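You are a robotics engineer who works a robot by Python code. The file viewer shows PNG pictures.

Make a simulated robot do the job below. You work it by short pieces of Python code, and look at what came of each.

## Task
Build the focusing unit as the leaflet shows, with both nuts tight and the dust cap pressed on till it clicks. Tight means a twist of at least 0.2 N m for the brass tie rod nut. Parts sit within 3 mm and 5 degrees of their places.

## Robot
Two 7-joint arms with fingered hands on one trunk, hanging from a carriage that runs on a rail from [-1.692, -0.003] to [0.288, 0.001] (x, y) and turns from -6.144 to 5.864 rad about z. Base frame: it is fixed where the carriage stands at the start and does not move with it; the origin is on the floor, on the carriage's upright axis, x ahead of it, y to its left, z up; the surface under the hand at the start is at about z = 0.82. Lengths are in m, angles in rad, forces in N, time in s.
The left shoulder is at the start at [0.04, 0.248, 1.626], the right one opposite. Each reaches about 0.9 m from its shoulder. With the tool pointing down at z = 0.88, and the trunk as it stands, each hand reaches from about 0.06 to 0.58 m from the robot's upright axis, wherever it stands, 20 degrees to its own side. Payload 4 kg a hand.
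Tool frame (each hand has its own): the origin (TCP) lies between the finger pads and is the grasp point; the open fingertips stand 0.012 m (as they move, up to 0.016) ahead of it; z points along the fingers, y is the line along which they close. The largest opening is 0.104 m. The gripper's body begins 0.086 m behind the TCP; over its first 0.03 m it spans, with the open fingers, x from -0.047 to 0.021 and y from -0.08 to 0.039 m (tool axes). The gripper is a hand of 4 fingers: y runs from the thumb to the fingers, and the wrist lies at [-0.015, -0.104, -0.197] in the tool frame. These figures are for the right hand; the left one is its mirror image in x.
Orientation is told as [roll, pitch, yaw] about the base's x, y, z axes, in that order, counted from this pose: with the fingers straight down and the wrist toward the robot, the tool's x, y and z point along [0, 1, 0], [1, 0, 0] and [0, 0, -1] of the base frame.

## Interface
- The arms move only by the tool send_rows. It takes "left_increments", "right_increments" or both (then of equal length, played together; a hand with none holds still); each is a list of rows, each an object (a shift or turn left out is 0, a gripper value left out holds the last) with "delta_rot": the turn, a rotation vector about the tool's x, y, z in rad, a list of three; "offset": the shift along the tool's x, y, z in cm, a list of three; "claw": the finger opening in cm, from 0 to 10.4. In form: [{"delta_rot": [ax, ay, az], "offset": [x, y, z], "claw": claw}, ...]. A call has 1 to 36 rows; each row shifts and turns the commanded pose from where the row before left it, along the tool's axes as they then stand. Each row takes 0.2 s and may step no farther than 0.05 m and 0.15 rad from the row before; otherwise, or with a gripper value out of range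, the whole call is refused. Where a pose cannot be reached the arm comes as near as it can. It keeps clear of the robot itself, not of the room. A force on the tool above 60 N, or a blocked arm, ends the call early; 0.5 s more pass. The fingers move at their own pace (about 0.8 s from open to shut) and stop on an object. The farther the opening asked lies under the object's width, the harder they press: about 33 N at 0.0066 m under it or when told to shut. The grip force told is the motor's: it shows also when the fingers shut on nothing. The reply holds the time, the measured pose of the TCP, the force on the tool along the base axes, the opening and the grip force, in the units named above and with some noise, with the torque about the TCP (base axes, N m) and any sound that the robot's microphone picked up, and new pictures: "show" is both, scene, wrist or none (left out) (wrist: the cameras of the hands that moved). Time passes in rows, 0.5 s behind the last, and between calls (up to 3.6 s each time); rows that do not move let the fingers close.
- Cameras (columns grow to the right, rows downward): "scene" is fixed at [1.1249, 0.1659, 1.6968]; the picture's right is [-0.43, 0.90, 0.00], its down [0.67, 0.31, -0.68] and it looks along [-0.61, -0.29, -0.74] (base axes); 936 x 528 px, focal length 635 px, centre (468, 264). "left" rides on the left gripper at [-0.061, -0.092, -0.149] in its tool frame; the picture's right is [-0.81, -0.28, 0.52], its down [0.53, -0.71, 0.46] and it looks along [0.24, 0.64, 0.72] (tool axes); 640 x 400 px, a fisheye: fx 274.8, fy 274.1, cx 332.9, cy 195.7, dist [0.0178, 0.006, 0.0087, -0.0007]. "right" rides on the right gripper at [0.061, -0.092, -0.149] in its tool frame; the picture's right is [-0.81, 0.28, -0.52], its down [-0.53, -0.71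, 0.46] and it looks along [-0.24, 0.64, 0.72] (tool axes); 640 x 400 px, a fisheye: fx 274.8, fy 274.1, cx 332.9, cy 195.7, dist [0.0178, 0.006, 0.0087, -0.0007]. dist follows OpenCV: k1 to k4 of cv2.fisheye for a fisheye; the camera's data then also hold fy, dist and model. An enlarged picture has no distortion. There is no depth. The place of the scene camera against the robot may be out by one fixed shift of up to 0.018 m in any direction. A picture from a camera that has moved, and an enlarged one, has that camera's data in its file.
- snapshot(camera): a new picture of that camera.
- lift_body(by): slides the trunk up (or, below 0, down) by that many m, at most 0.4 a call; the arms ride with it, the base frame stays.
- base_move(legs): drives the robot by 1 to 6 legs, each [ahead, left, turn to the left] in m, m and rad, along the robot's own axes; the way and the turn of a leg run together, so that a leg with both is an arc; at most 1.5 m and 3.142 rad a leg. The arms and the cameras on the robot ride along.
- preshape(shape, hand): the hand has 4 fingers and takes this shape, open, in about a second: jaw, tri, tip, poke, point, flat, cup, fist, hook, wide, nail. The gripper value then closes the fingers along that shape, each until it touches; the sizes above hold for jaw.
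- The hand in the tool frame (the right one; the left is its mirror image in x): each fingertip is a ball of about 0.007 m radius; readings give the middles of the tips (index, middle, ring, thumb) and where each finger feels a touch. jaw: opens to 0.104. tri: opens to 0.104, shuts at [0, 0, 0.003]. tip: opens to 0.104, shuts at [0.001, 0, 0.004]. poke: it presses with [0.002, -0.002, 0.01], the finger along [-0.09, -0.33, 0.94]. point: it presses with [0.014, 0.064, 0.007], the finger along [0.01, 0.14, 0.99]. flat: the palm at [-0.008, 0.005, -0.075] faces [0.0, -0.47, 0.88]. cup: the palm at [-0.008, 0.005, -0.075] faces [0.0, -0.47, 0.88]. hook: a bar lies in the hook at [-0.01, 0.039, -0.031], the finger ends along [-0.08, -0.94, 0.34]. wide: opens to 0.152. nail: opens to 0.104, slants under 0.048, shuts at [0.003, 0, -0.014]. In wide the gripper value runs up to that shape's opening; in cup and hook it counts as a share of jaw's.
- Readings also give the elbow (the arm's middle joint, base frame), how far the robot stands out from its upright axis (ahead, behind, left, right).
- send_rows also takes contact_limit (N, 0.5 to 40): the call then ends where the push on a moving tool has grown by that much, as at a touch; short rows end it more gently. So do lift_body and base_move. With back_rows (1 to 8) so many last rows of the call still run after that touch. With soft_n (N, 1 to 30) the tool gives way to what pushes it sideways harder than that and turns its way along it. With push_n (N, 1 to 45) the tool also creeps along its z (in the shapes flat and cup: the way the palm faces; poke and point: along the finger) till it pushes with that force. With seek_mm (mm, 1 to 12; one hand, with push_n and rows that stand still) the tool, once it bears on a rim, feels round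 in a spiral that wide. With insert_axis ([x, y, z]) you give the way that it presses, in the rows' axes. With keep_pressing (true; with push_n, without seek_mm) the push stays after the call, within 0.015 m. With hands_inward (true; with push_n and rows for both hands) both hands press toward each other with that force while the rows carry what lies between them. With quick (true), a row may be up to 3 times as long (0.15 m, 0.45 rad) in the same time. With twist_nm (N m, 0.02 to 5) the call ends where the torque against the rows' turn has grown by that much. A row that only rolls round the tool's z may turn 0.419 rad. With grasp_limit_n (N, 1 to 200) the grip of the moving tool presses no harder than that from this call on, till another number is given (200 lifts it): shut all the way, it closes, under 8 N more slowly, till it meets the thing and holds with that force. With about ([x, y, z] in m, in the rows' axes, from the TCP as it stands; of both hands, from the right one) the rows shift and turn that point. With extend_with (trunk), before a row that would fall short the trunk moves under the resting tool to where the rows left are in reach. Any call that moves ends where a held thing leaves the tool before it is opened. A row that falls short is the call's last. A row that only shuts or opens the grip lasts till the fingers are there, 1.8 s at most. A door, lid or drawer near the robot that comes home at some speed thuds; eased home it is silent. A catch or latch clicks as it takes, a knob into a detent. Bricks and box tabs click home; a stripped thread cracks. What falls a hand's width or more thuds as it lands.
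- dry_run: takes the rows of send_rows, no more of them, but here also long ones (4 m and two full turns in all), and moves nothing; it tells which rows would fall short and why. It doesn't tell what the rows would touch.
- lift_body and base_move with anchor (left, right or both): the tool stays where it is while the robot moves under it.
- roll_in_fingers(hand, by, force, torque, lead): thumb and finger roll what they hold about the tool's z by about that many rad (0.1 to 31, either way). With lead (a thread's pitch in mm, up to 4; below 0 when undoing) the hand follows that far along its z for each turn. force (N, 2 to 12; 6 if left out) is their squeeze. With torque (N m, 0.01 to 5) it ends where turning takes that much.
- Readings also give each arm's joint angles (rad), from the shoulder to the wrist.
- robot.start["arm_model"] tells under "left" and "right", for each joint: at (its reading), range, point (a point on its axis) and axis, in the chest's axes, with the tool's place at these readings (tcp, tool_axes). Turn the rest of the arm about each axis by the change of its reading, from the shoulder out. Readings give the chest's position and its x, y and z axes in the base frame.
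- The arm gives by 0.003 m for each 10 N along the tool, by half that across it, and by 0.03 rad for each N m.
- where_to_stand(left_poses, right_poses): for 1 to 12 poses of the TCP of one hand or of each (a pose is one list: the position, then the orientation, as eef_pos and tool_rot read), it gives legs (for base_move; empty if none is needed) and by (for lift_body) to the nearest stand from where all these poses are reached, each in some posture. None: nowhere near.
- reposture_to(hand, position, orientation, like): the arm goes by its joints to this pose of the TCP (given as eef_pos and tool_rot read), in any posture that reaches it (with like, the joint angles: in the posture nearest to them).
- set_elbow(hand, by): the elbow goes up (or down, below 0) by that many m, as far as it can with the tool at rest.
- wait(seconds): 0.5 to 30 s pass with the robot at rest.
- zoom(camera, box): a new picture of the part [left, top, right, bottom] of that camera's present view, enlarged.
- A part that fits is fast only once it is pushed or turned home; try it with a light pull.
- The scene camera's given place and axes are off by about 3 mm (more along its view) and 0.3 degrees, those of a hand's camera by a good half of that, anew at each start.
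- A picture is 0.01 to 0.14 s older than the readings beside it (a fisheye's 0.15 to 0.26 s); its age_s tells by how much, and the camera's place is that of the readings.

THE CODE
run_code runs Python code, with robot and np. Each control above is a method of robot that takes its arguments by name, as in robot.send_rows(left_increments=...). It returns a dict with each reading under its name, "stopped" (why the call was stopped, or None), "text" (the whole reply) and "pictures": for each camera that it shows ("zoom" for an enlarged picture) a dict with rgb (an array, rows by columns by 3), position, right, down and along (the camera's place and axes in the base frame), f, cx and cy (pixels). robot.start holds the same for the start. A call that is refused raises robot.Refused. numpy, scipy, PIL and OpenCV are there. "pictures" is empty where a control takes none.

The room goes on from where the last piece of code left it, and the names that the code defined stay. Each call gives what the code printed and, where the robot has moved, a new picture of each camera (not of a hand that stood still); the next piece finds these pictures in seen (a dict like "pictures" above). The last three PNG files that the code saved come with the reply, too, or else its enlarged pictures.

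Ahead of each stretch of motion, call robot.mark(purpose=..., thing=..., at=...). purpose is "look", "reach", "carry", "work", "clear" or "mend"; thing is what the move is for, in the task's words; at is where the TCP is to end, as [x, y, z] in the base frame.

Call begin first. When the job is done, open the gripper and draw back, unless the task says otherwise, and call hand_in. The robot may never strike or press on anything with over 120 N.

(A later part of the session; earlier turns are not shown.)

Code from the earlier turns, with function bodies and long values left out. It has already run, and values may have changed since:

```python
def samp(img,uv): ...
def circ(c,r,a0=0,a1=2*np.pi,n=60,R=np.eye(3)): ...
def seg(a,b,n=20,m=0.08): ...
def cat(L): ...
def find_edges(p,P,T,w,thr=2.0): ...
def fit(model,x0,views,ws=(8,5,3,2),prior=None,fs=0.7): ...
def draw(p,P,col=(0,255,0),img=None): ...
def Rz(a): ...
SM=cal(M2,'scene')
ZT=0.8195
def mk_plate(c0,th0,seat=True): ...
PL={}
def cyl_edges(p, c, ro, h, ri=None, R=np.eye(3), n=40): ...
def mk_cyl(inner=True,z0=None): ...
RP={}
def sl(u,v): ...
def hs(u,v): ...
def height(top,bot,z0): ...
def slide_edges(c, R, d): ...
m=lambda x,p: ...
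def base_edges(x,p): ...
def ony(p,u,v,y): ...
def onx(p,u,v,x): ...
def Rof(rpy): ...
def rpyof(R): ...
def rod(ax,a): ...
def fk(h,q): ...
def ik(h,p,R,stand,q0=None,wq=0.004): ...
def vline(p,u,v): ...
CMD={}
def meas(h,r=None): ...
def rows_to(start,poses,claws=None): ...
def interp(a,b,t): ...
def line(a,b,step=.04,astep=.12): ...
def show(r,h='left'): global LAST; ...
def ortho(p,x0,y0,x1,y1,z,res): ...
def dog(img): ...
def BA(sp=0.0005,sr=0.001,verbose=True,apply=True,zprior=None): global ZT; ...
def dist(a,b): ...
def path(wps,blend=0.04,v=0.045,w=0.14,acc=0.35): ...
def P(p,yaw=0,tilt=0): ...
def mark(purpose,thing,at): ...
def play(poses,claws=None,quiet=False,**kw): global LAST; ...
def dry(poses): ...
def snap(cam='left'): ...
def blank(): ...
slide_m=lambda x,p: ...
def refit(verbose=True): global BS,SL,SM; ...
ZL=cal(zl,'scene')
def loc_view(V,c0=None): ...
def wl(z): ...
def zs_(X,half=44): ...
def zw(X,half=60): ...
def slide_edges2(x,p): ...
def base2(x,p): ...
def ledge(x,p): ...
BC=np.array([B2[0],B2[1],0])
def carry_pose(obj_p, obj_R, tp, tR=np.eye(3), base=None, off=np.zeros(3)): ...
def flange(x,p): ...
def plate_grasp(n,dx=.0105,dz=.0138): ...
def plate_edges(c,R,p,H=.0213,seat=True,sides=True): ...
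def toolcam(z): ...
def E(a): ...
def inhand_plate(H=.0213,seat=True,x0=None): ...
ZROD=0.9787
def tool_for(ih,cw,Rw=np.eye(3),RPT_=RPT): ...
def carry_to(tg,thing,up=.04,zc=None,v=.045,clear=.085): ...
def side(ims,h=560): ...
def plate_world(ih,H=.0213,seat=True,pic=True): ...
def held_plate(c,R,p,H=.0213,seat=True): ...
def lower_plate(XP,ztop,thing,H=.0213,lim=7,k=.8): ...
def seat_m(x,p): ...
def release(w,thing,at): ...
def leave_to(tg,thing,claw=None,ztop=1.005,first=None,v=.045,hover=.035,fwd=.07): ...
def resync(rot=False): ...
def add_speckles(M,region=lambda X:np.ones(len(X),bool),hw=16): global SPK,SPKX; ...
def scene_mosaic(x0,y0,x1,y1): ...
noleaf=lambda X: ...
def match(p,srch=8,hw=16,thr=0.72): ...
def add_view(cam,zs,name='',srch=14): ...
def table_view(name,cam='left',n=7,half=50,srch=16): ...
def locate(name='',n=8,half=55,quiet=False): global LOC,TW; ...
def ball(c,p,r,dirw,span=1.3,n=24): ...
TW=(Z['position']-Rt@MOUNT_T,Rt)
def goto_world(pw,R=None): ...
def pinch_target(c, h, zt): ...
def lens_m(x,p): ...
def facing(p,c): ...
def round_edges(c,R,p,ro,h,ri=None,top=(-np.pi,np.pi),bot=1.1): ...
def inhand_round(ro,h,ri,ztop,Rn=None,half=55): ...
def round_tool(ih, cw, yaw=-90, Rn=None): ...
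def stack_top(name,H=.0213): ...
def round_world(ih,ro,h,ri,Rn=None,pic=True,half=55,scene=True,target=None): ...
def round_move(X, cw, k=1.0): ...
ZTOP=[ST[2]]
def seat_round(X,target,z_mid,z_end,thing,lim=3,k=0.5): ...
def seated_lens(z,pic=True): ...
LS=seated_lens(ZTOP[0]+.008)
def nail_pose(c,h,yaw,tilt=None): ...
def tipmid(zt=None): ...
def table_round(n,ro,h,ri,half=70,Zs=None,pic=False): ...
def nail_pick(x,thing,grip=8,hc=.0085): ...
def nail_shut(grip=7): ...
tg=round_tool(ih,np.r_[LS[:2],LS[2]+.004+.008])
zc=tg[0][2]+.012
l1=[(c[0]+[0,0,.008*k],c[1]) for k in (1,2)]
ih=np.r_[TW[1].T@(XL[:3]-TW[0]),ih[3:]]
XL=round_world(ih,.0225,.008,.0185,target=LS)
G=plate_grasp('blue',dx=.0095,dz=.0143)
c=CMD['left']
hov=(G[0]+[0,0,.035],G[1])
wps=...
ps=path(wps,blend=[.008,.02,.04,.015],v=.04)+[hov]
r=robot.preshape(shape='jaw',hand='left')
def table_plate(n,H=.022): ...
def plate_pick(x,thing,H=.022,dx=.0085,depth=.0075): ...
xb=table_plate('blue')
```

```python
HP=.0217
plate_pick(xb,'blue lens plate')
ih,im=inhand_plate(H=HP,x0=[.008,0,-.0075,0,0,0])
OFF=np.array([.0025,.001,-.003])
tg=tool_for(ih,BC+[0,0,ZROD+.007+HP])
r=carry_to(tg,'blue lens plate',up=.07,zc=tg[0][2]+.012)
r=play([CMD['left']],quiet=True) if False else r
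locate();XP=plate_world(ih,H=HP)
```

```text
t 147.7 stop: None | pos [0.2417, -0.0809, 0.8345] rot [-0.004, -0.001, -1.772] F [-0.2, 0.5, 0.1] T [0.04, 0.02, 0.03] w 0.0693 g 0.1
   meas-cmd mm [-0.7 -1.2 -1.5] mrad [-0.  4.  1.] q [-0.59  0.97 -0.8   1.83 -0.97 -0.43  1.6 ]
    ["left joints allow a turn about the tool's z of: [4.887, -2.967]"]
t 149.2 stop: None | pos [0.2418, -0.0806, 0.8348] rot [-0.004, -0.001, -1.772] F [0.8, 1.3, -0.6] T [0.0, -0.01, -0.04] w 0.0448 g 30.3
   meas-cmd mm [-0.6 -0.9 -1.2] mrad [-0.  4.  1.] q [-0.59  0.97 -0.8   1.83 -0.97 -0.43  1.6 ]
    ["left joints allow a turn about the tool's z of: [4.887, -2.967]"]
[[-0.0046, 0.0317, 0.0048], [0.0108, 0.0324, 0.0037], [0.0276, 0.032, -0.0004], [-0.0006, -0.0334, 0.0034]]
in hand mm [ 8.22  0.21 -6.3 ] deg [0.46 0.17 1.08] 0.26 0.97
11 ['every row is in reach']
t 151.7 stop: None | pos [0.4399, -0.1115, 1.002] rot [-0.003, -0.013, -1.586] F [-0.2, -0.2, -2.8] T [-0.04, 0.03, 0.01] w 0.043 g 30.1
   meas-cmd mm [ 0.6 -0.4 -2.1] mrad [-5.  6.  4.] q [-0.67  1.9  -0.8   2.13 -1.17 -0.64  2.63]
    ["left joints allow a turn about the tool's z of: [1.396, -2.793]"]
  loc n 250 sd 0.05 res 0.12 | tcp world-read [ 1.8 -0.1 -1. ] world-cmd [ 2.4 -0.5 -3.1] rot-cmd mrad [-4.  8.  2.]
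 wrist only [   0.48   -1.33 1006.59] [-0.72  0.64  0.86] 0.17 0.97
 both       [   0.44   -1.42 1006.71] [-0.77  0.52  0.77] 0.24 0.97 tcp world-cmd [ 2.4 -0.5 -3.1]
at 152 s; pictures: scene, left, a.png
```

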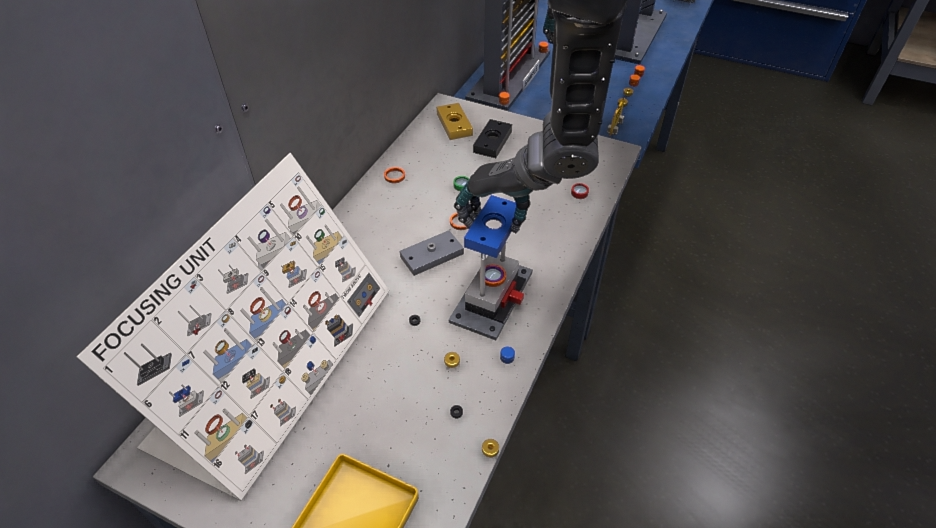

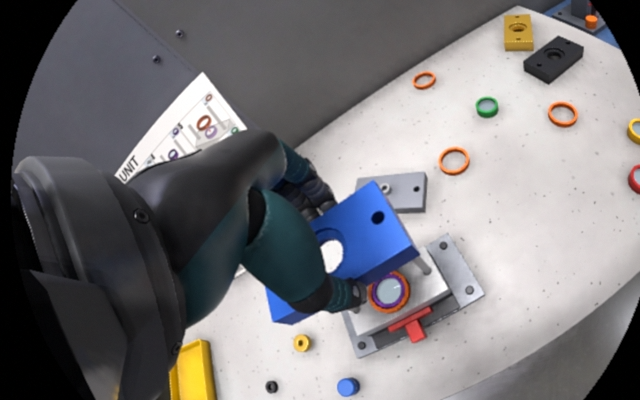

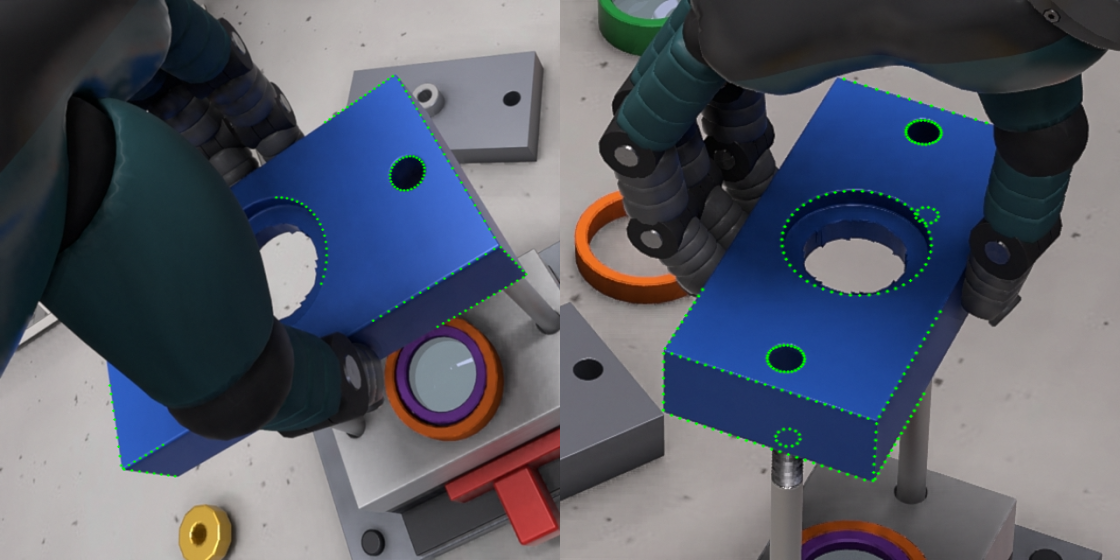

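```python
def lower_plate(XP,ztop,thing,lim=7,k=.9,dxy=(0,0)):
    a=carry_pose(XP[:3],E(XP[3:]),np.r_[BC[:2]+dxy,XP[2]-.002],off=TW[0]-CMD['left'][0]);a=interp(CMD['left'],a,k)
    b=(a[0]+[0,0,ztop-(XP[2]-.002*k)-.002],a[1])
    ps=[a]+line(a,b,step=.005);dr=dry(ps);print(len(ps),dr,b[0])
    if dr!=['every row is in reach']: raise Exception('reach')
    mark('carry',thing,b[0]);r=play(ps,contact_limit=lim)
    if r['stopped']: CMD['left']=(np.r_[b[0][:2],meas('left')[0][2]+.0015],b[1])
    return r
r=lower_plate(XP,ZTOP[0]+.022,'blue lens plate down the rods')
locate();XP=plate_world(ih,H=HP)
```

```text
24 ['every row is in reach'] [ 0.439  -0.1097  0.891 ]
t 157.8 stop: stopped in row 24 (left hand): the force on the tool changed by as much as was asked; the commanded pose now lies on the row's line, as far along as the tool got | pos [0.4388, -0.1099, 0.8922] rot [0.005, 0.001, -1.598] F [0.7, -0.9, 0.3] T [-0.08, -0.01, -0.05] w 0.0375 g 30.6
   meas-cmd mm [-0.2 -0.2  1.2] mrad [-3.  6.  4.] q [-0.63  1.4  -0.67  1.79 -1.23 -0.36  2.38]
    ["left joints allow a turn about the tool's z of: [0.175, -3.491]", "stopped in row 24 (left hand): the force on the tool changed by as much as was asked; the commanded pose now lies on the row's line, as far along as the tool got"]
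  loc n 241 sd 0.03 res 0.17 | tcp world-read [ 1.7  0.1 -1.9] world-cmd [ 1.5 -0.1 -3.4] rot-cmd mrad [-3.  5.  4.]
 wrist only [ -0.32   0.03 895.39] [ 0.23 -0.28  0.14] 0.21 0.97
 both       [ -0.4    0.23 895.64] [ 0.14 -0.11  0.14] 0.26 0.97 tcp world-cmd [ 1.5 -0.1 -3.4]
at 158 s; pictures: scene, left, a.png
```

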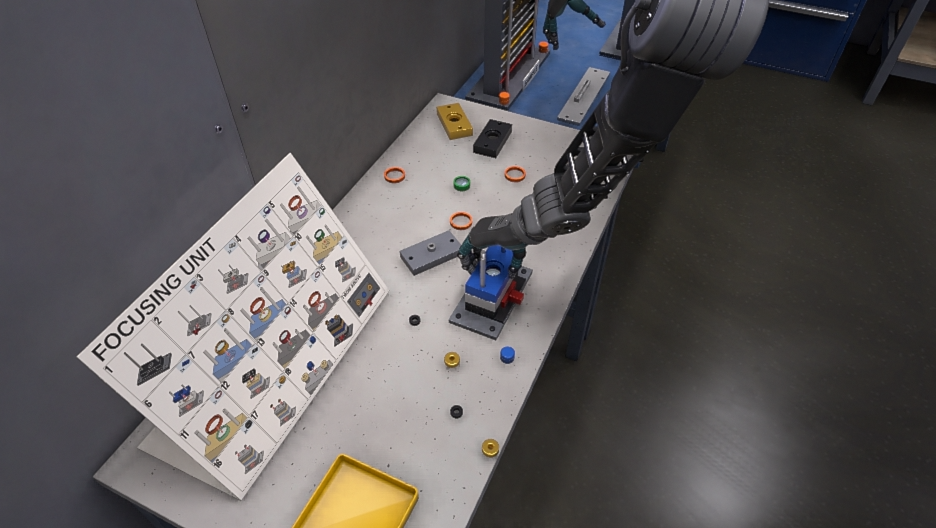

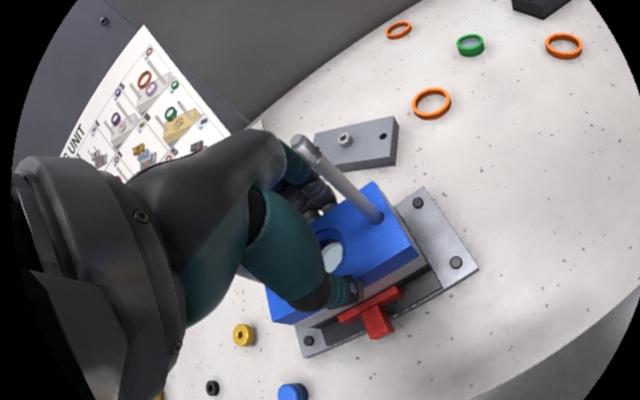

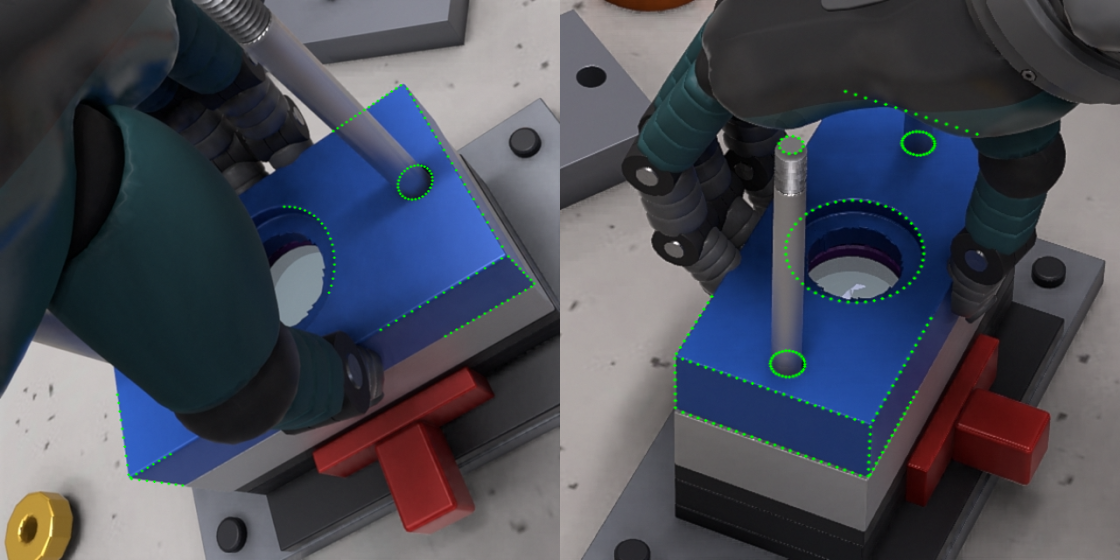

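```python
ZTOP=[.8957]
r=release(7.0,'blue lens plate',np.r_[CMD['left'][0][:2],1.01])
OFF=np.array([.002,0,-.0033])
G=nail_pose(RP['ylens'],.0115,-92)
r=leave_to(G,'yellow lens',hover=.042,ztop=.997)
r=robot.preshape(shape='nail',hand='left');show(r)
locate()
ST=stack_top('blue',H=HP)
xl=table_round('ylens',.0179,.013,.014,Zs=ZL,pic=True)
```

```text
t 159.1 stop: None | pos [0.4384, -0.1084, 0.8901] rot [0.005, 0.003, -1.596] F [0.4, -0.4, 0.3] T [-0.03, 0.01, 0.0] w 0.0713 g 0.0
   meas-cmd mm [-0.6  1.3 -3.6] mrad [-1.  6.  6.] q [-0.63  1.4  -0.67  1.79 -1.23 -0.36  2.38]
    ["left joints allow a turn about the tool's z of: [0.175, -3.491]"]
16 ['every row is in reach']
t 162.7 stop: None | pos [0.0537, -0.1042, 0.86] rot [0.137, 0.0, -1.599] F [-0.1, 0.4, -0.3] T [0.0, -0.02, 0.03] w 0.0698 g 0.0
   meas-cmd mm [-0.7  0.  -1. ] mrad [0. 3. 7.] q [-0.53  0.46 -1.01  1.81 -0.97 -0.96  1.23]
    ["left joints allow a turn about the tool's z of: [5.061, -1.396]"]
t 163.6 stop: None | pos [0.0538, -0.1039, 0.8602] rot [0.137, -0.002, -1.598] F [-0.2, 0.1, 0.6] T [-0.01, 0.0, 0.0] w 0.0939 g 0.0
  loc n 70 sd 0.06 res 0.34 | tcp world-read [ 1.6 -1.  -2.1] world-cmd [ 1.  -0.6 -3. ] rot-cmd mrad [-4.  3.  8.]
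blue top [ -0.45   0.43 895.58] 0.05 0.18 0.97
  table part ylens [0.48 0.14 0.43] h 12.99 0.12 1.0
at 175 s; pictures: scene, left, a.png
```

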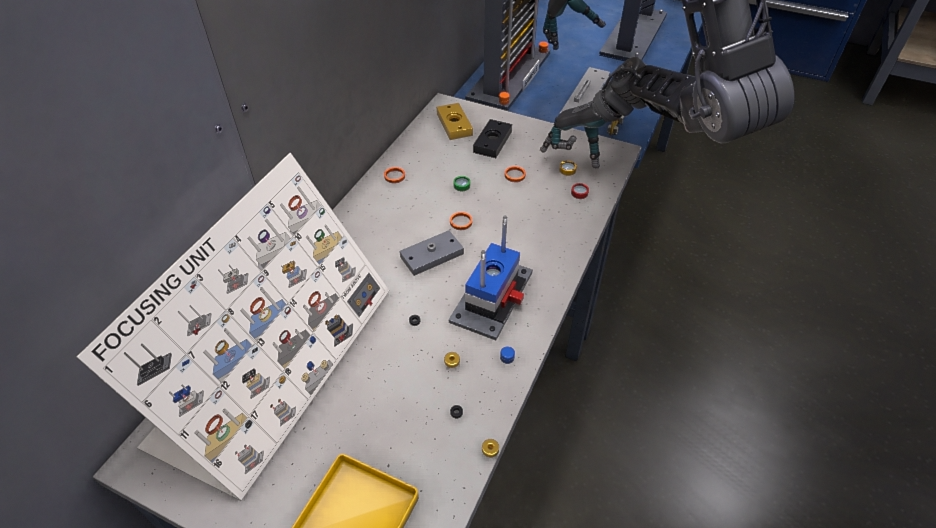

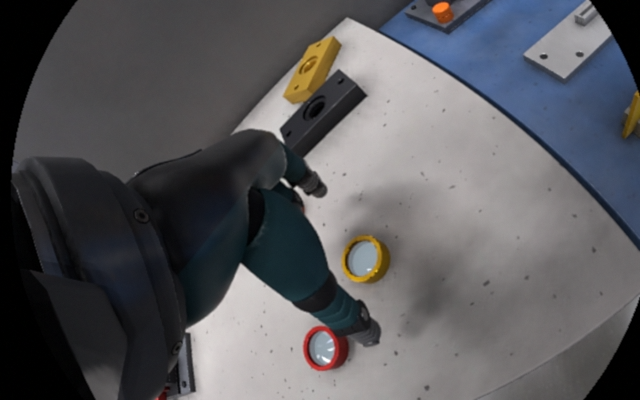

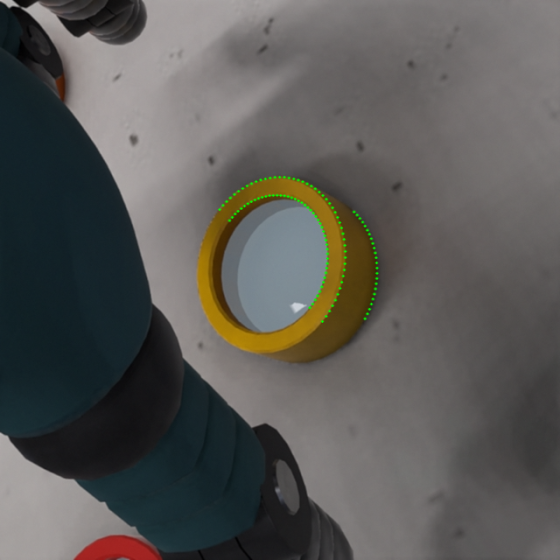

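```python
def lens_pick(x,thing,hc=.0118):
    dv=np.r_[x[:2],ZT+hc]-tipmid(-.014);c=CMD['left'];G=(c[0]+dv,c[1])
    mark('reach',thing,G[0]);ps=path([c,G],v=.012)+[G]
    play(ps,claws=[4.4]*len(ps));locate()
    e=np.r_[x[:2],ZT+hc]-tipmid();print('  off mm',(e*1000).round(1))
    if np.abs(e).max()>.004: raise Exception('off')
    G=(G[0]+e,G[1]) if np.abs(e).max()>.0009 else G
    r=play([G,G],claws=[3.9,0],grasp_limit_n=10);print(r['left_fingertips'])
def carry_between(tg,thing,lift=None,up=.05,zbot=.013):
    # over the rod tips and down between the rods
    c=CMD['left'];zc=ZROD+.012+.003-(ih[2]+zbot)*(-1)
    pre=[] if lift is None else [(c[0]+[0,0,.008*k],c[1]) for k in (1,2)]
    c=pre[-1] if pre else c
    dv=tg[0][:2]-c[0][:2];L=np.linalg.norm(dv);u=dv/L
    wps=[c,(c[0]+[0,0,up],c[1]),(np.r_[tg[0][:2]-u*min(.115,L*.8),zc+.006],interp(c,tg,max(.6,1-.115/L))[1]),(np.r_[tg[0][:2],zc+.006],tg[1])]
    ps=pre+path(wps,blend=[.03,.04])[:-1];top=wps[-1]
    ps+=[(top[0]-[0,0,.002],top[1])]+path([(top[0]-[0,0,.002],top[1]),tg],v=.03)+[tg,tg]
    dr=dry(ps);print(len(ps),dr,'zc',round(zc,4))
    if dr!=['every row is in reach']: raise Exception('reach')
    mark('carry',thing,tg[0]-[0,0,.008]);return play(ps)
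lens_pick(xl,'yellow lens')
ih,im=inhand_round(.0179,.013,.014,-.016)
side([im],400)
```

```text
t 177.6 stop: None | pos [0.0555, -0.1035, 0.8183] rot [0.137, -0.002, -1.598] F [-0.8, 0.0, 0.4] T [0.02, 0.0, 0.02] w 0.0448 g 0.3
   meas-cmd mm [-0.4  0.  -0.7] mrad [-2.  3.  8.] q [-0.49  0.42 -1.01  1.65 -1.02 -0.89  1.32]
    ["left joints allow a turn about the tool's z of: [4.887, -1.396]"]
  loc n 38 sd 0.09 res 0.32 | tcp world-read [ 1.6 -0.3 -1.8] world-cmd [ 1.2 -0.3 -2.4] rot-cmd mrad [-3.  3.  9.]
  off mm [-0.1 -0.3 -1.2]
t 179.1 stop: None | pos [0.0549, -0.1038, 0.8172] rot [0.137, -0.002, -1.598] F [0.2, 0.8, 1.1] T [0.0, 0.0, 0.01] w 0.0317 g 10.1
   meas-cmd mm [-0.9  0.  -0.6] mrad [-2.  3.  8.] q [-0.49  0.41 -1.01  1.64 -1.02 -0.88  1.32]
    ["left joints allow a turn about the tool's z of: [4.887, -1.396]"]
[[-0.0025, 0.0212, -0.0138], [0.0089, -0.004, -0.0516], [0.0248, -0.0072, -0.0598], [-0.0022, -0.024, -0.0143]]
in hand mm [ -1.34   0.   -17.01] deg [-0.29 -0.47] 0.2 1.0
at 179 s; pictures: scene, left, a.png
```

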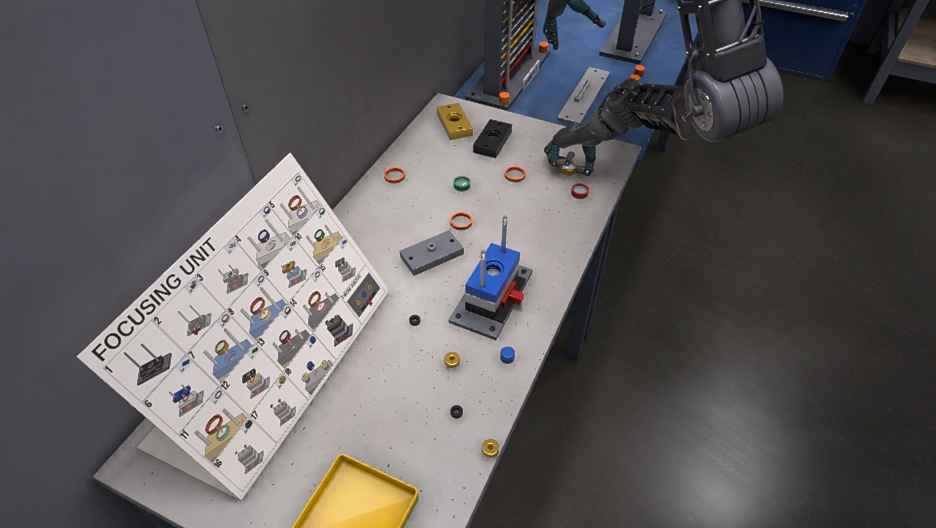

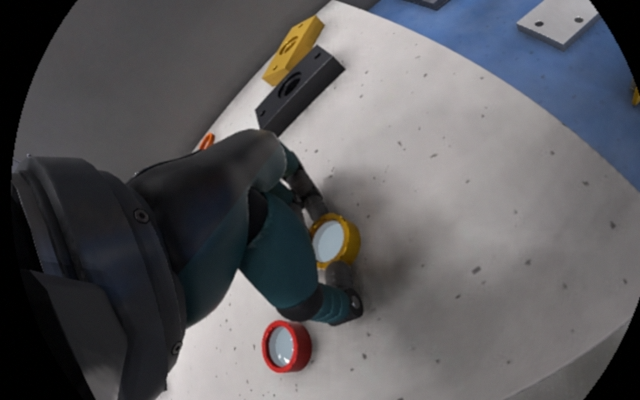

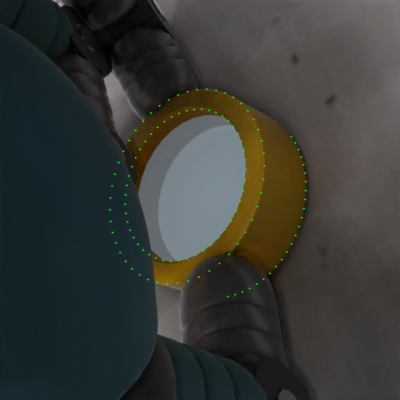

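```python
ih[:3]+=[.0004,.0006,.001]
OFF=np.array([.002,0,-.003])
tg=round_tool(ih,np.r_[ST[:2],ZTOP[0]+.013+.004])
r=carry_between(tg,'yellow lens into the blue plate')
locate();XL=round_world(ih,.0179,.013,.014,target=ST)
```

```text
21 ['every row is in reach'] zc 0.9907
t 183.5 stop: None | pos [0.4501, -0.1075, 0.8975] rot [0.135, 0.004, -1.568] F [-0.4, -0.4, -0.8] T [-0.02, 0.0, 0.0] w 0.0301 g 9.6
   meas-cmd mm [-0.5  1.8 -2.5] mrad [-1. -3.  3.] q [-0.71  1.4  -0.6   1.85 -0.97 -0.48  2.06]
    ["left joints allow a turn about the tool's z of: [0.349, -4.363]"]
  loc n 259 sd 0.03 res 0.22 | tcp world-read [ 1.3 -1.  -1.8] world-cmd [ 0.8  0.8 -4.2] rot-cmd mrad [-4. -2.  5.]
  part [ -1.58   1.11 911.29] tilt [0.23 0.37] 0.16 0.97 from hand [ -1.26   0.81 911.45]
at 183 s; pictures: scene, left, a.png
```

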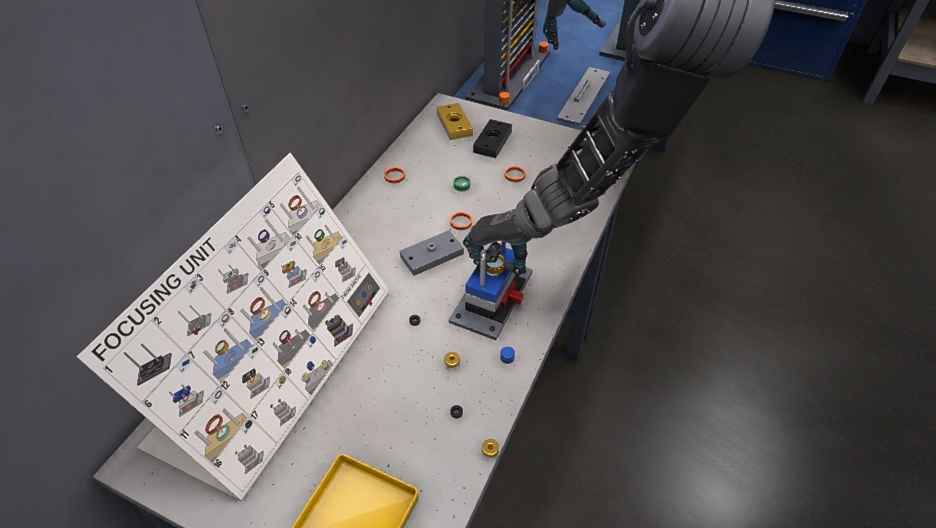

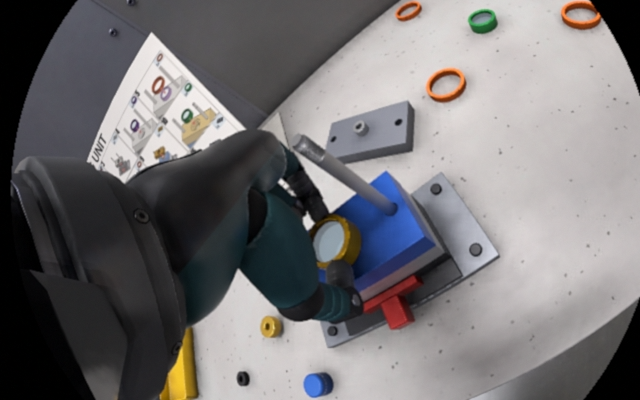

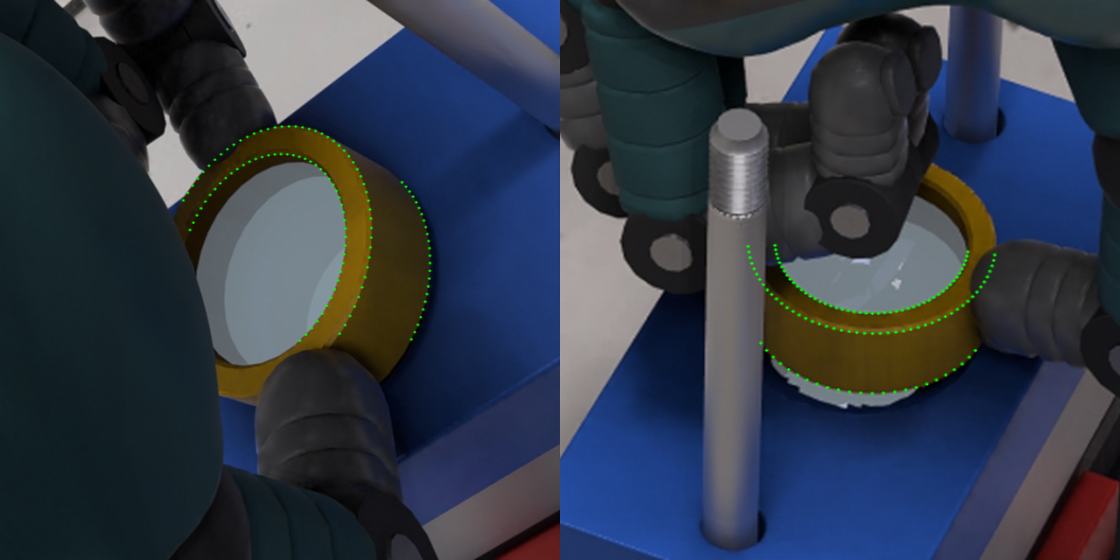

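```python
def lens_finish(thing):
    global ih,XL,LS
    ih=np.r_[TW[1].T@(XL[:3]-TW[0]),ih[3:]]
    r=seat_round(XL,ST,ZTOP[0]+.013+.0018,ZTOP[0]+.008,thing)
    locate();XL=round_world(ih,.0179,.013,.014,target=ST)
    if XL[2]<ZTOP[0]+.0122 and np.linalg.norm(XL[:2]-ST[:2])<.001:
        release(4.5,thing,CMD['left'][0]+[0,0,.1]);locate();LS=seated_lens(ZTOP[0]+.0085)
    else: print('NOT RELEASED')
lens_finish('yellow lens into the blue plate')
```

```text
t 185.3 stop: stopped in row 7 (left hand): the force on the tool changed by as much as was asked; the commanded pose now lies on the row's line, as far along as the tool got | pos [0.4525, -0.1098, 0.8922] rot [0.133, 0.002, -1.567] F [0.7, 0.2, 2.0] T [-0.05, -0.02, 0.06] w 0.0289 g 8.4
   meas-cmd mm [ 0.3  0.6 -0.2] mrad [-1.  2.  4.] q [-0.7   1.37 -0.6   1.83 -0.98 -0.46  2.05]
    ["left joints allow a turn about the tool's z of: [0.349, -4.363]", "stopped in row 7 (left hand): the force on the tool changed by as much as was asked; the commanded pose now lies on the row's line, as far along as the tool got"]
  loc n 250 sd 0.03 res 0.21 | tcp world-read [ 1.3 -0.6 -1.7] world-cmd [ 1.6  0.  -2.7] rot-cmd mrad [-3.  1.  5.]
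  part [  0.07   0.74 908.19] tilt [2.87 3.13] 0.41 0.85 from hand [  0.84  -0.77 906.04]
NOT RELEASED
at 185 s; pictures: scene, left, a.png
```

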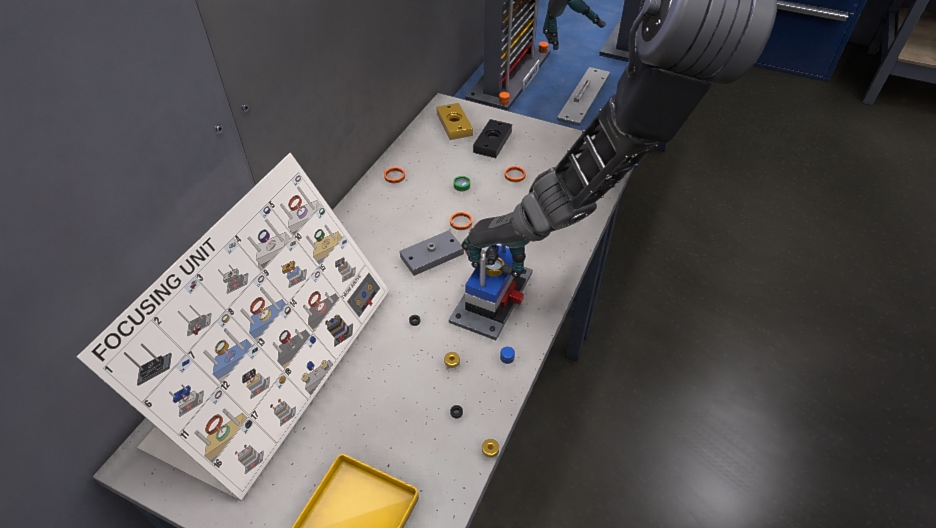

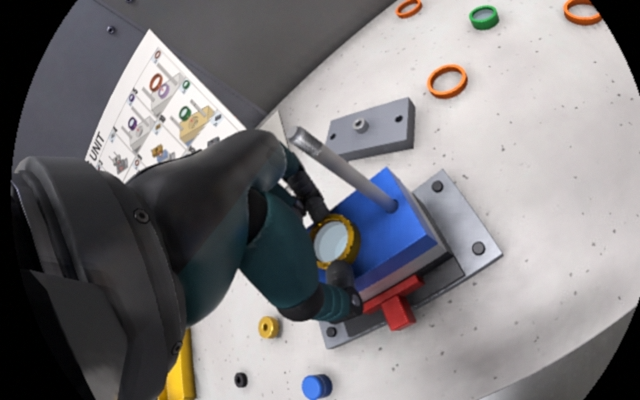

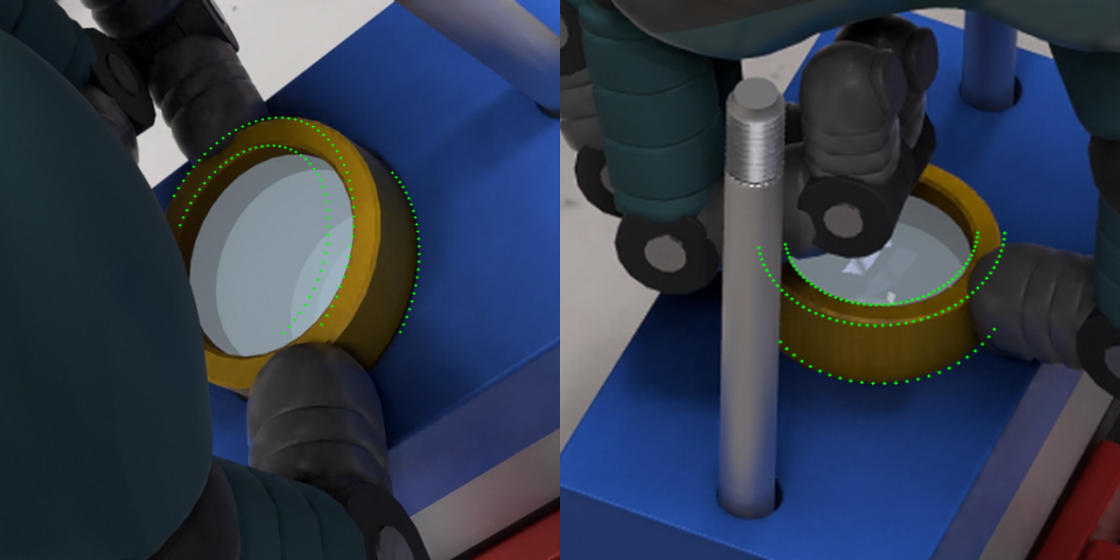

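```python
def refit_round(x0,ro,h,ri,target,tilts=(-12,-8,-4,0,4,8),pic=True):
    Zw=zw(x0[:3]-[0,0,h/2],55);Zs=zs_(x0[:3]-[0,0,h/2+.003],24)
    def m(x,p):
        R=E([x[3],x[4],0]);a=facing(p,x)
        if p['cam']=='left': return cat([circ(x[:3],ro,a-.3,a+3.0,48,R),circ(x[:3],ri,a-.6,a+3.2,48,R)])
        return cat([circ(x[:3],ro,a-.8,a+1.0,24,R),circ(x[:3],ro,a+1.6,a+2.4,12,R),circ(x[:3],ri,a-.8,a+2.4,40,R)])
    best=None
    for t in tilts:
        x,e,f=fit(m,np.r_[x0[:3],0,np.radians(t)],[Zw,Zs],ws=(14,10,6,4,3,2),prior=[.003]*3+[.2]*2)
        n=sum(find_edges(p,*m(x,p),1.5)[2].sum() for p in (Zw,Zs))
        print(t,((x[:3]-np.r_[target[:2],0])*1000).round(2),np.degrees(x[3:]).round(1),round(e,2),round(f,2),n)
        if best is None or n*f>best[0]: best=(n*f,x)
    x=best[1]
    if pic: side([draw(Zw,m(x,Zw)[0]),draw(Zs,m(x,Zs)[0])])
    return np.r_[x,0]
XL=refit_round(np.r_[ST[:2],.907],.0179,.013,.014,ST)
```

```text
-12 [ -0.7    0.16 907.21] [ -1.3 -11.8] 0.28 0.82 33
-8 [ -0.63  -0.02 905.61] [-0.7 -4.4] 0.18 0.98 106
-4 [ -0.62  -0.03 905.59] [-0.7 -4.4] 0.19 0.98 105
0 [ -0.62  -0.03 905.59] [-0.7 -4.4] 0.19 0.98 106
4 [ -0.11   1.59 908.6 ] [3.3 4.5] 0.35 0.88 29
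8 [ -0.06   1.72 908.61] [2.9 4.6] 0.25 0.92 41
at 185 s; pictures: a.png
```

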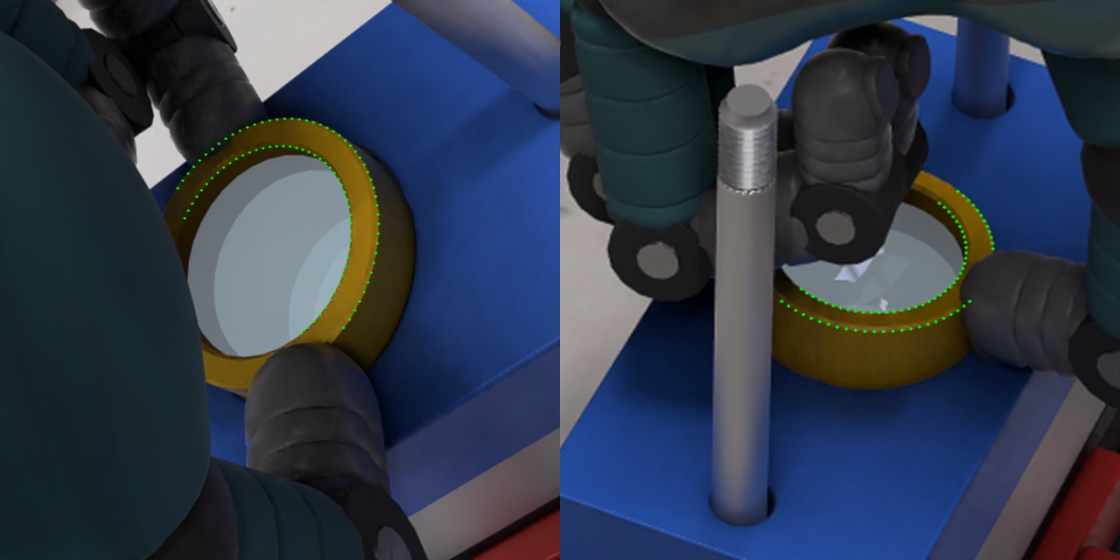

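```python
release(4.5,'yellow lens',CMD['left'][0]+[0,0,.1]);locate();LS=seated_lens(ZTOP[0]+.0085)
```

```text
t 186.7 stop: None | pos [0.4524, -0.1095, 0.8917] rot [0.134, 0.001, -1.567] F [0.1, -0.6, 0.3] T [0.01, 0.01, 0.01] w 0.0458 g 0.1
   meas-cmd mm [ 0.2  0.9 -1.5] mrad [-2.  1.  4.] q [-0.69  1.37 -0.6   1.83 -0.97 -0.46  2.05]
    ["left joints allow a turn about the tool's z of: [0.349, -4.363]"]
  loc n 246 sd 0.03 res 0.22 | tcp world-read [ 1.3 -0.7 -1.7] world-cmd [ 1.5  0.3 -3.2] rot-cmd mrad [-2.  1.  5.]
  seated [-0.29  0.26  0.2 ] tilt [-0.2   0.02] 0.17 0.96
at 187 s; pictures: scene, left, a.png
```

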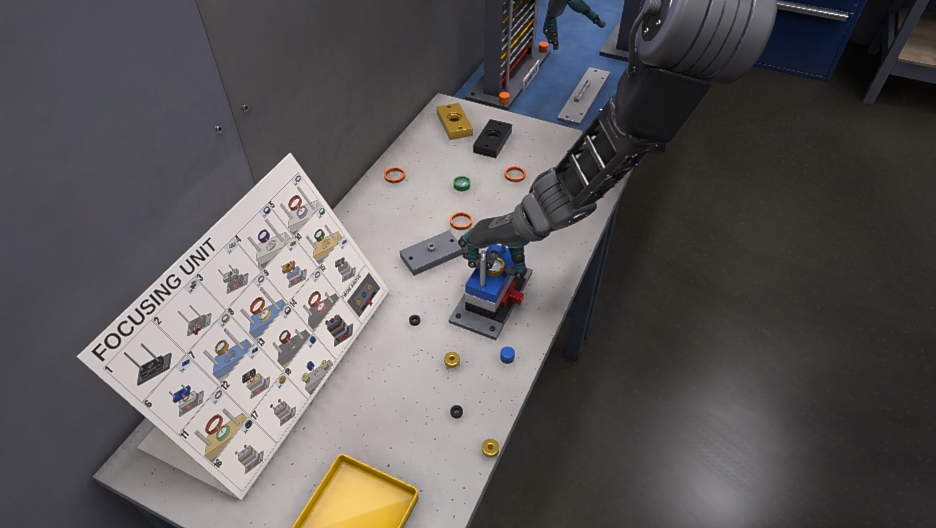

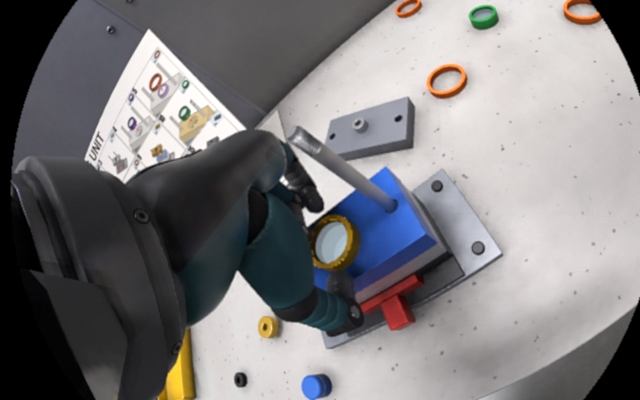

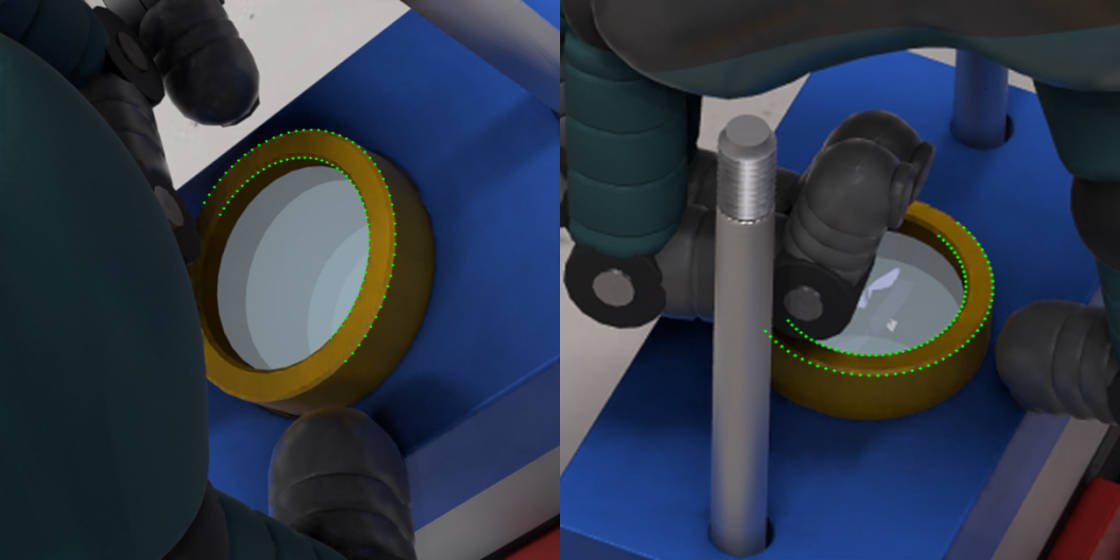

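```python
OFF=np.array([.0015,-.0003,-.003])
G=nail_pose(RP['r3'][:2]+[.0005,0],.0088,-95)
r=leave_to(G,'orange ring',claw=4.8,hover=.016,ztop=.98)
locate();xr=table_round('r3',.0225,.008,.0185,pic=True);print((tipmid()-np.r_[xr[:2],ZT])*1000)
```

```text
12 ['every row is in reach']
t 189.4 stop: None | pos [0.3011, -0.2444, 0.8322] rot [0.141, 0.002, -1.651] F [0.8, -0.8, 0.2] T [0.03, 0.01, -0.01] w 0.0476 g 0.0
   meas-cmd mm [ 0.5 -0.6  0.2] mrad [ 2. -2.  7.] q [-0.28  0.79 -0.7   1.69 -0.33 -0.52  0.94]
    ["left joints allow a turn about the tool's z of: [1.222, -2.094]"]
  loc n 92 sd 0.05 res 0.16 | tcp world-read [-0.  -1.3 -2.7] world-cmd [ 0.5 -1.9 -2.5] rot-cmd mrad [-1. -2.  8.]
  table part r3 [0.45 0.22 0.37] h 7.93 0.11 0.99
[-1.0089 -1.8578 25.4939]
at 189 s; pictures: scene, left, a.png
```

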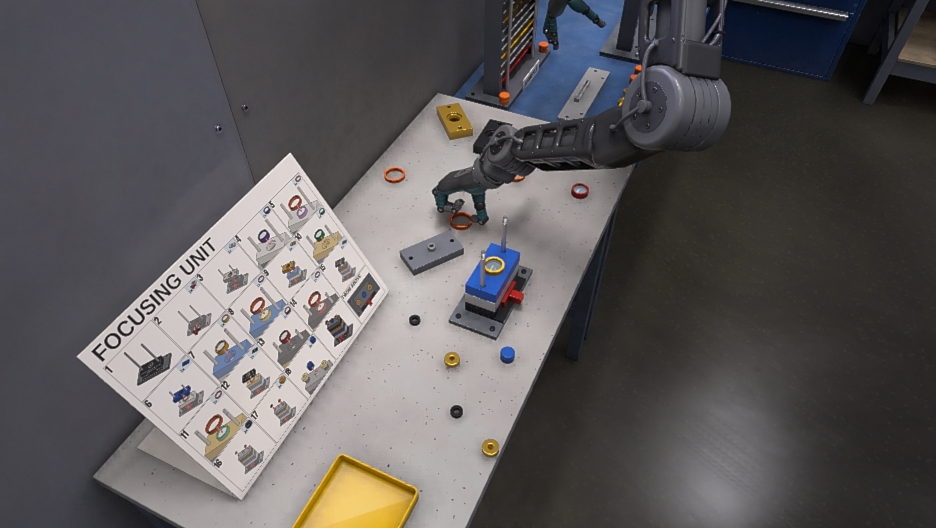

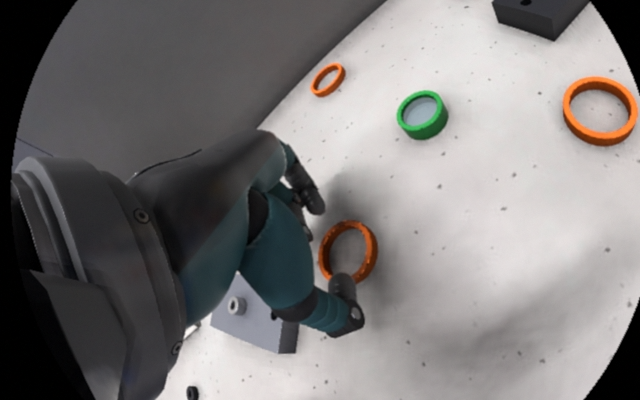

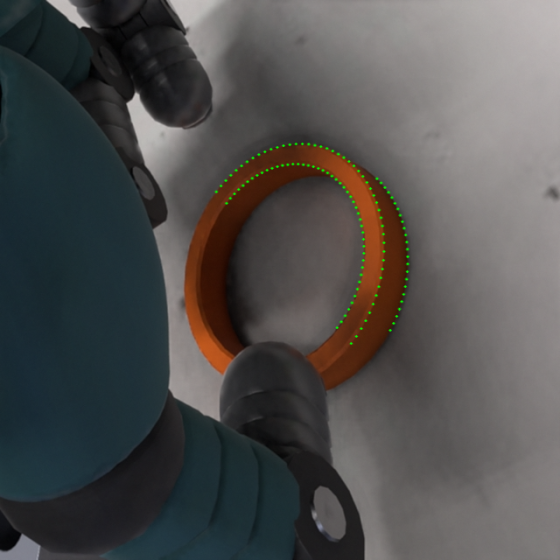

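```python
def nail_pick(x,thing,hc=.0088,k=.75):
    dv=np.r_[x[:2],ZT+hc]-tipmid();dv[:2]*=k;c=CMD['left']
    a=(c[0]+[dv[0],dv[1],dv[2]+.009],c[1]);b=(c[0]+dv+[0,0,-.002],c[1])
    mark('reach',thing,b[0])
    r=play([interp(c,a,.6),a]+line(a,b,step=.002)+[b],contact_limit=3)
    if r['stopped']: CMD['left']=(np.r_[b[0][:2],meas('left')[0][2]+.0015],b[1])
    locate();e=(tipmid()-np.r_[x[:2],ZT])*1000;print('  tips off',e.round(1));return e
e=nail_pick(xr,'orange ring')
if np.abs(e[:2]).max()<1.6 and e[2]<10:
    nail_shut();ih,im=inhand_round(.0225,.008,.0185,-.0138);side([im],400)
```

```text
t 192.0 stop: stopped in row 9 (left hand): the force on the tool changed by as much as was asked; the commanded pose now lies on the row's line, as far along as the tool got | pos [0.3014, -0.243, 0.8146] rot [0.141, 0.0, -1.65] F [0.4, 0.7, 1.4] T [-0.07, 0.01, -0.02] w 0.0476 g 0.0
   meas-cmd mm [ 0.1 -0.6  1.3] mrad [-0. -1.  8.] q [-0.28  0.74 -0.7   1.62 -0.36 -0.48  0.94]
    ["left joints allow a turn about the tool's z of: [1.222, -1.92]", "stopped in row 9 (left hand): the force on the tool changed by as much as was asked; the commanded pose now lies on the row's line, as far along as the tool got"]
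  loc n 62 sd 0.06 res 0.12 | tcp world-read [ 1.3 -0.3 -2.2] world-cmd [ 1.4 -0.9 -3.7] rot-cmd mrad [-1. -2.  9.]
  tips off [0.6 0.5 8.4]
t 193.1 stop: None | pos [0.3003, -0.2413, 0.8141] rot [0.141, 0.002, -1.65] F [0.4, -0.8, 0.1] T [-0.03, -0.03, -0.03] w 0.0404 g 7.3
   meas-cmd mm [-1.   1.1 -2. ] mrad [ 2. -2.  8.] q [-0.28  0.74 -0.7   1.62 -0.36 -0.48  0.94]
    ["left joints allow a turn about the tool's z of: [1.222, -1.92]"]
[[-0.0018, 0.0266, -0.0136], [0.0093, -0.0036, -0.052], [0.0248, -0.0069, -0.0593], [-0.0015, -0.0281, -0.0147]]
in hand mm [ -2.     0.56 -14.94] deg [ 0.1  -0.16] 0.26 0.96
at 193 s; pictures: scene, left, a.png
```

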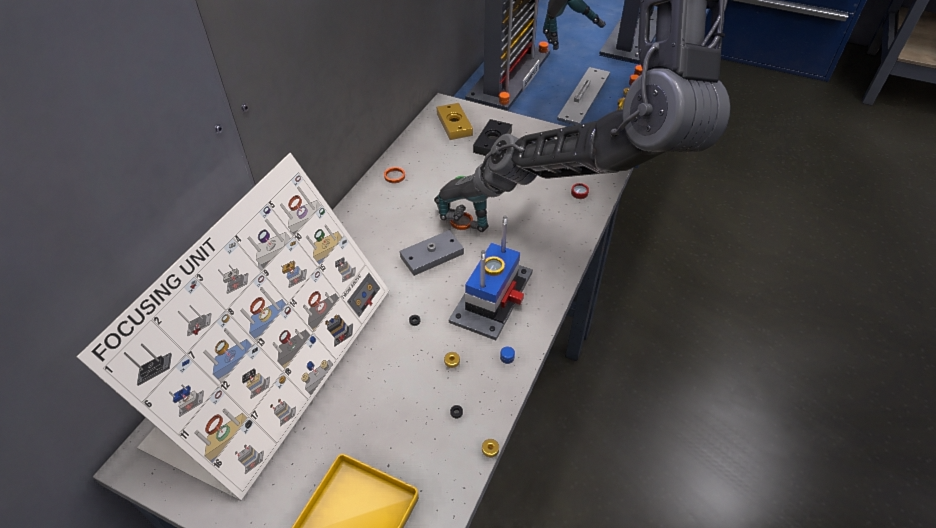

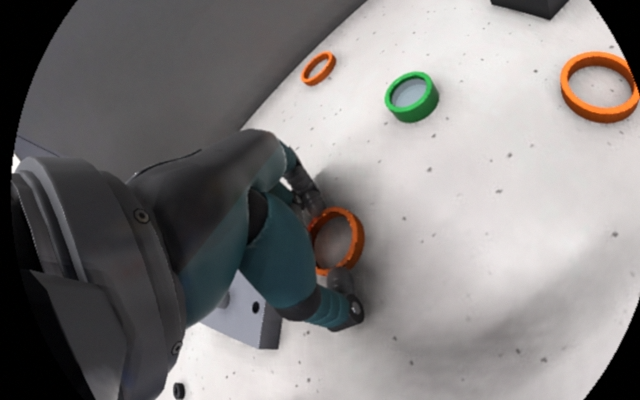

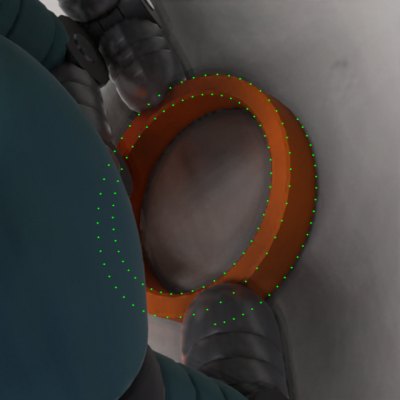

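```python
ih[:3]+=[.0003,.0003,.0004]
OFF=np.array([.0015,.0003,-.0035])
tg=round_tool(ih,np.r_[LS[:2],LS[2]+.004+.008])
r=carry_between(tg,'orange ring round the yellow lens',lift=True,zbot=.008)
locate();XL=round_world(ih,.0225,.008,.0185,target=LS)
```

```text
18 ['every row is in reach'] zc 0.9872
t 196.9 stop: None | pos [0.4487, -0.1092, 0.9038] rot [0.138, -0.007, -1.564] F [-0.2, 0.8, 0.1] T [-0.01, -0.01, 0.01] w 0.0401 g 6.8
   meas-cmd mm [-2.7 -0.  -1.9] mrad [-5. -1.  7.] q [-0.73  1.4  -0.58  1.86 -0.97 -0.5   2.06]
    ["left joints allow a turn about the tool's z of: [0.349, -3.491]"]
  loc n 248 sd 0.04 res 0.18 | tcp world-read [ 1.9  0.6 -2.4] world-cmd [-0.8  0.6 -4.3] rot-cmd mrad [-5. -0.  8.]
  part [ -2.21   0.42 915.07] tilt [ 0.9  -1.46] 0.25 0.92 from hand [ -2.29   0.31 915.6 ]
at 197 s; pictures: scene, left, a.png
```

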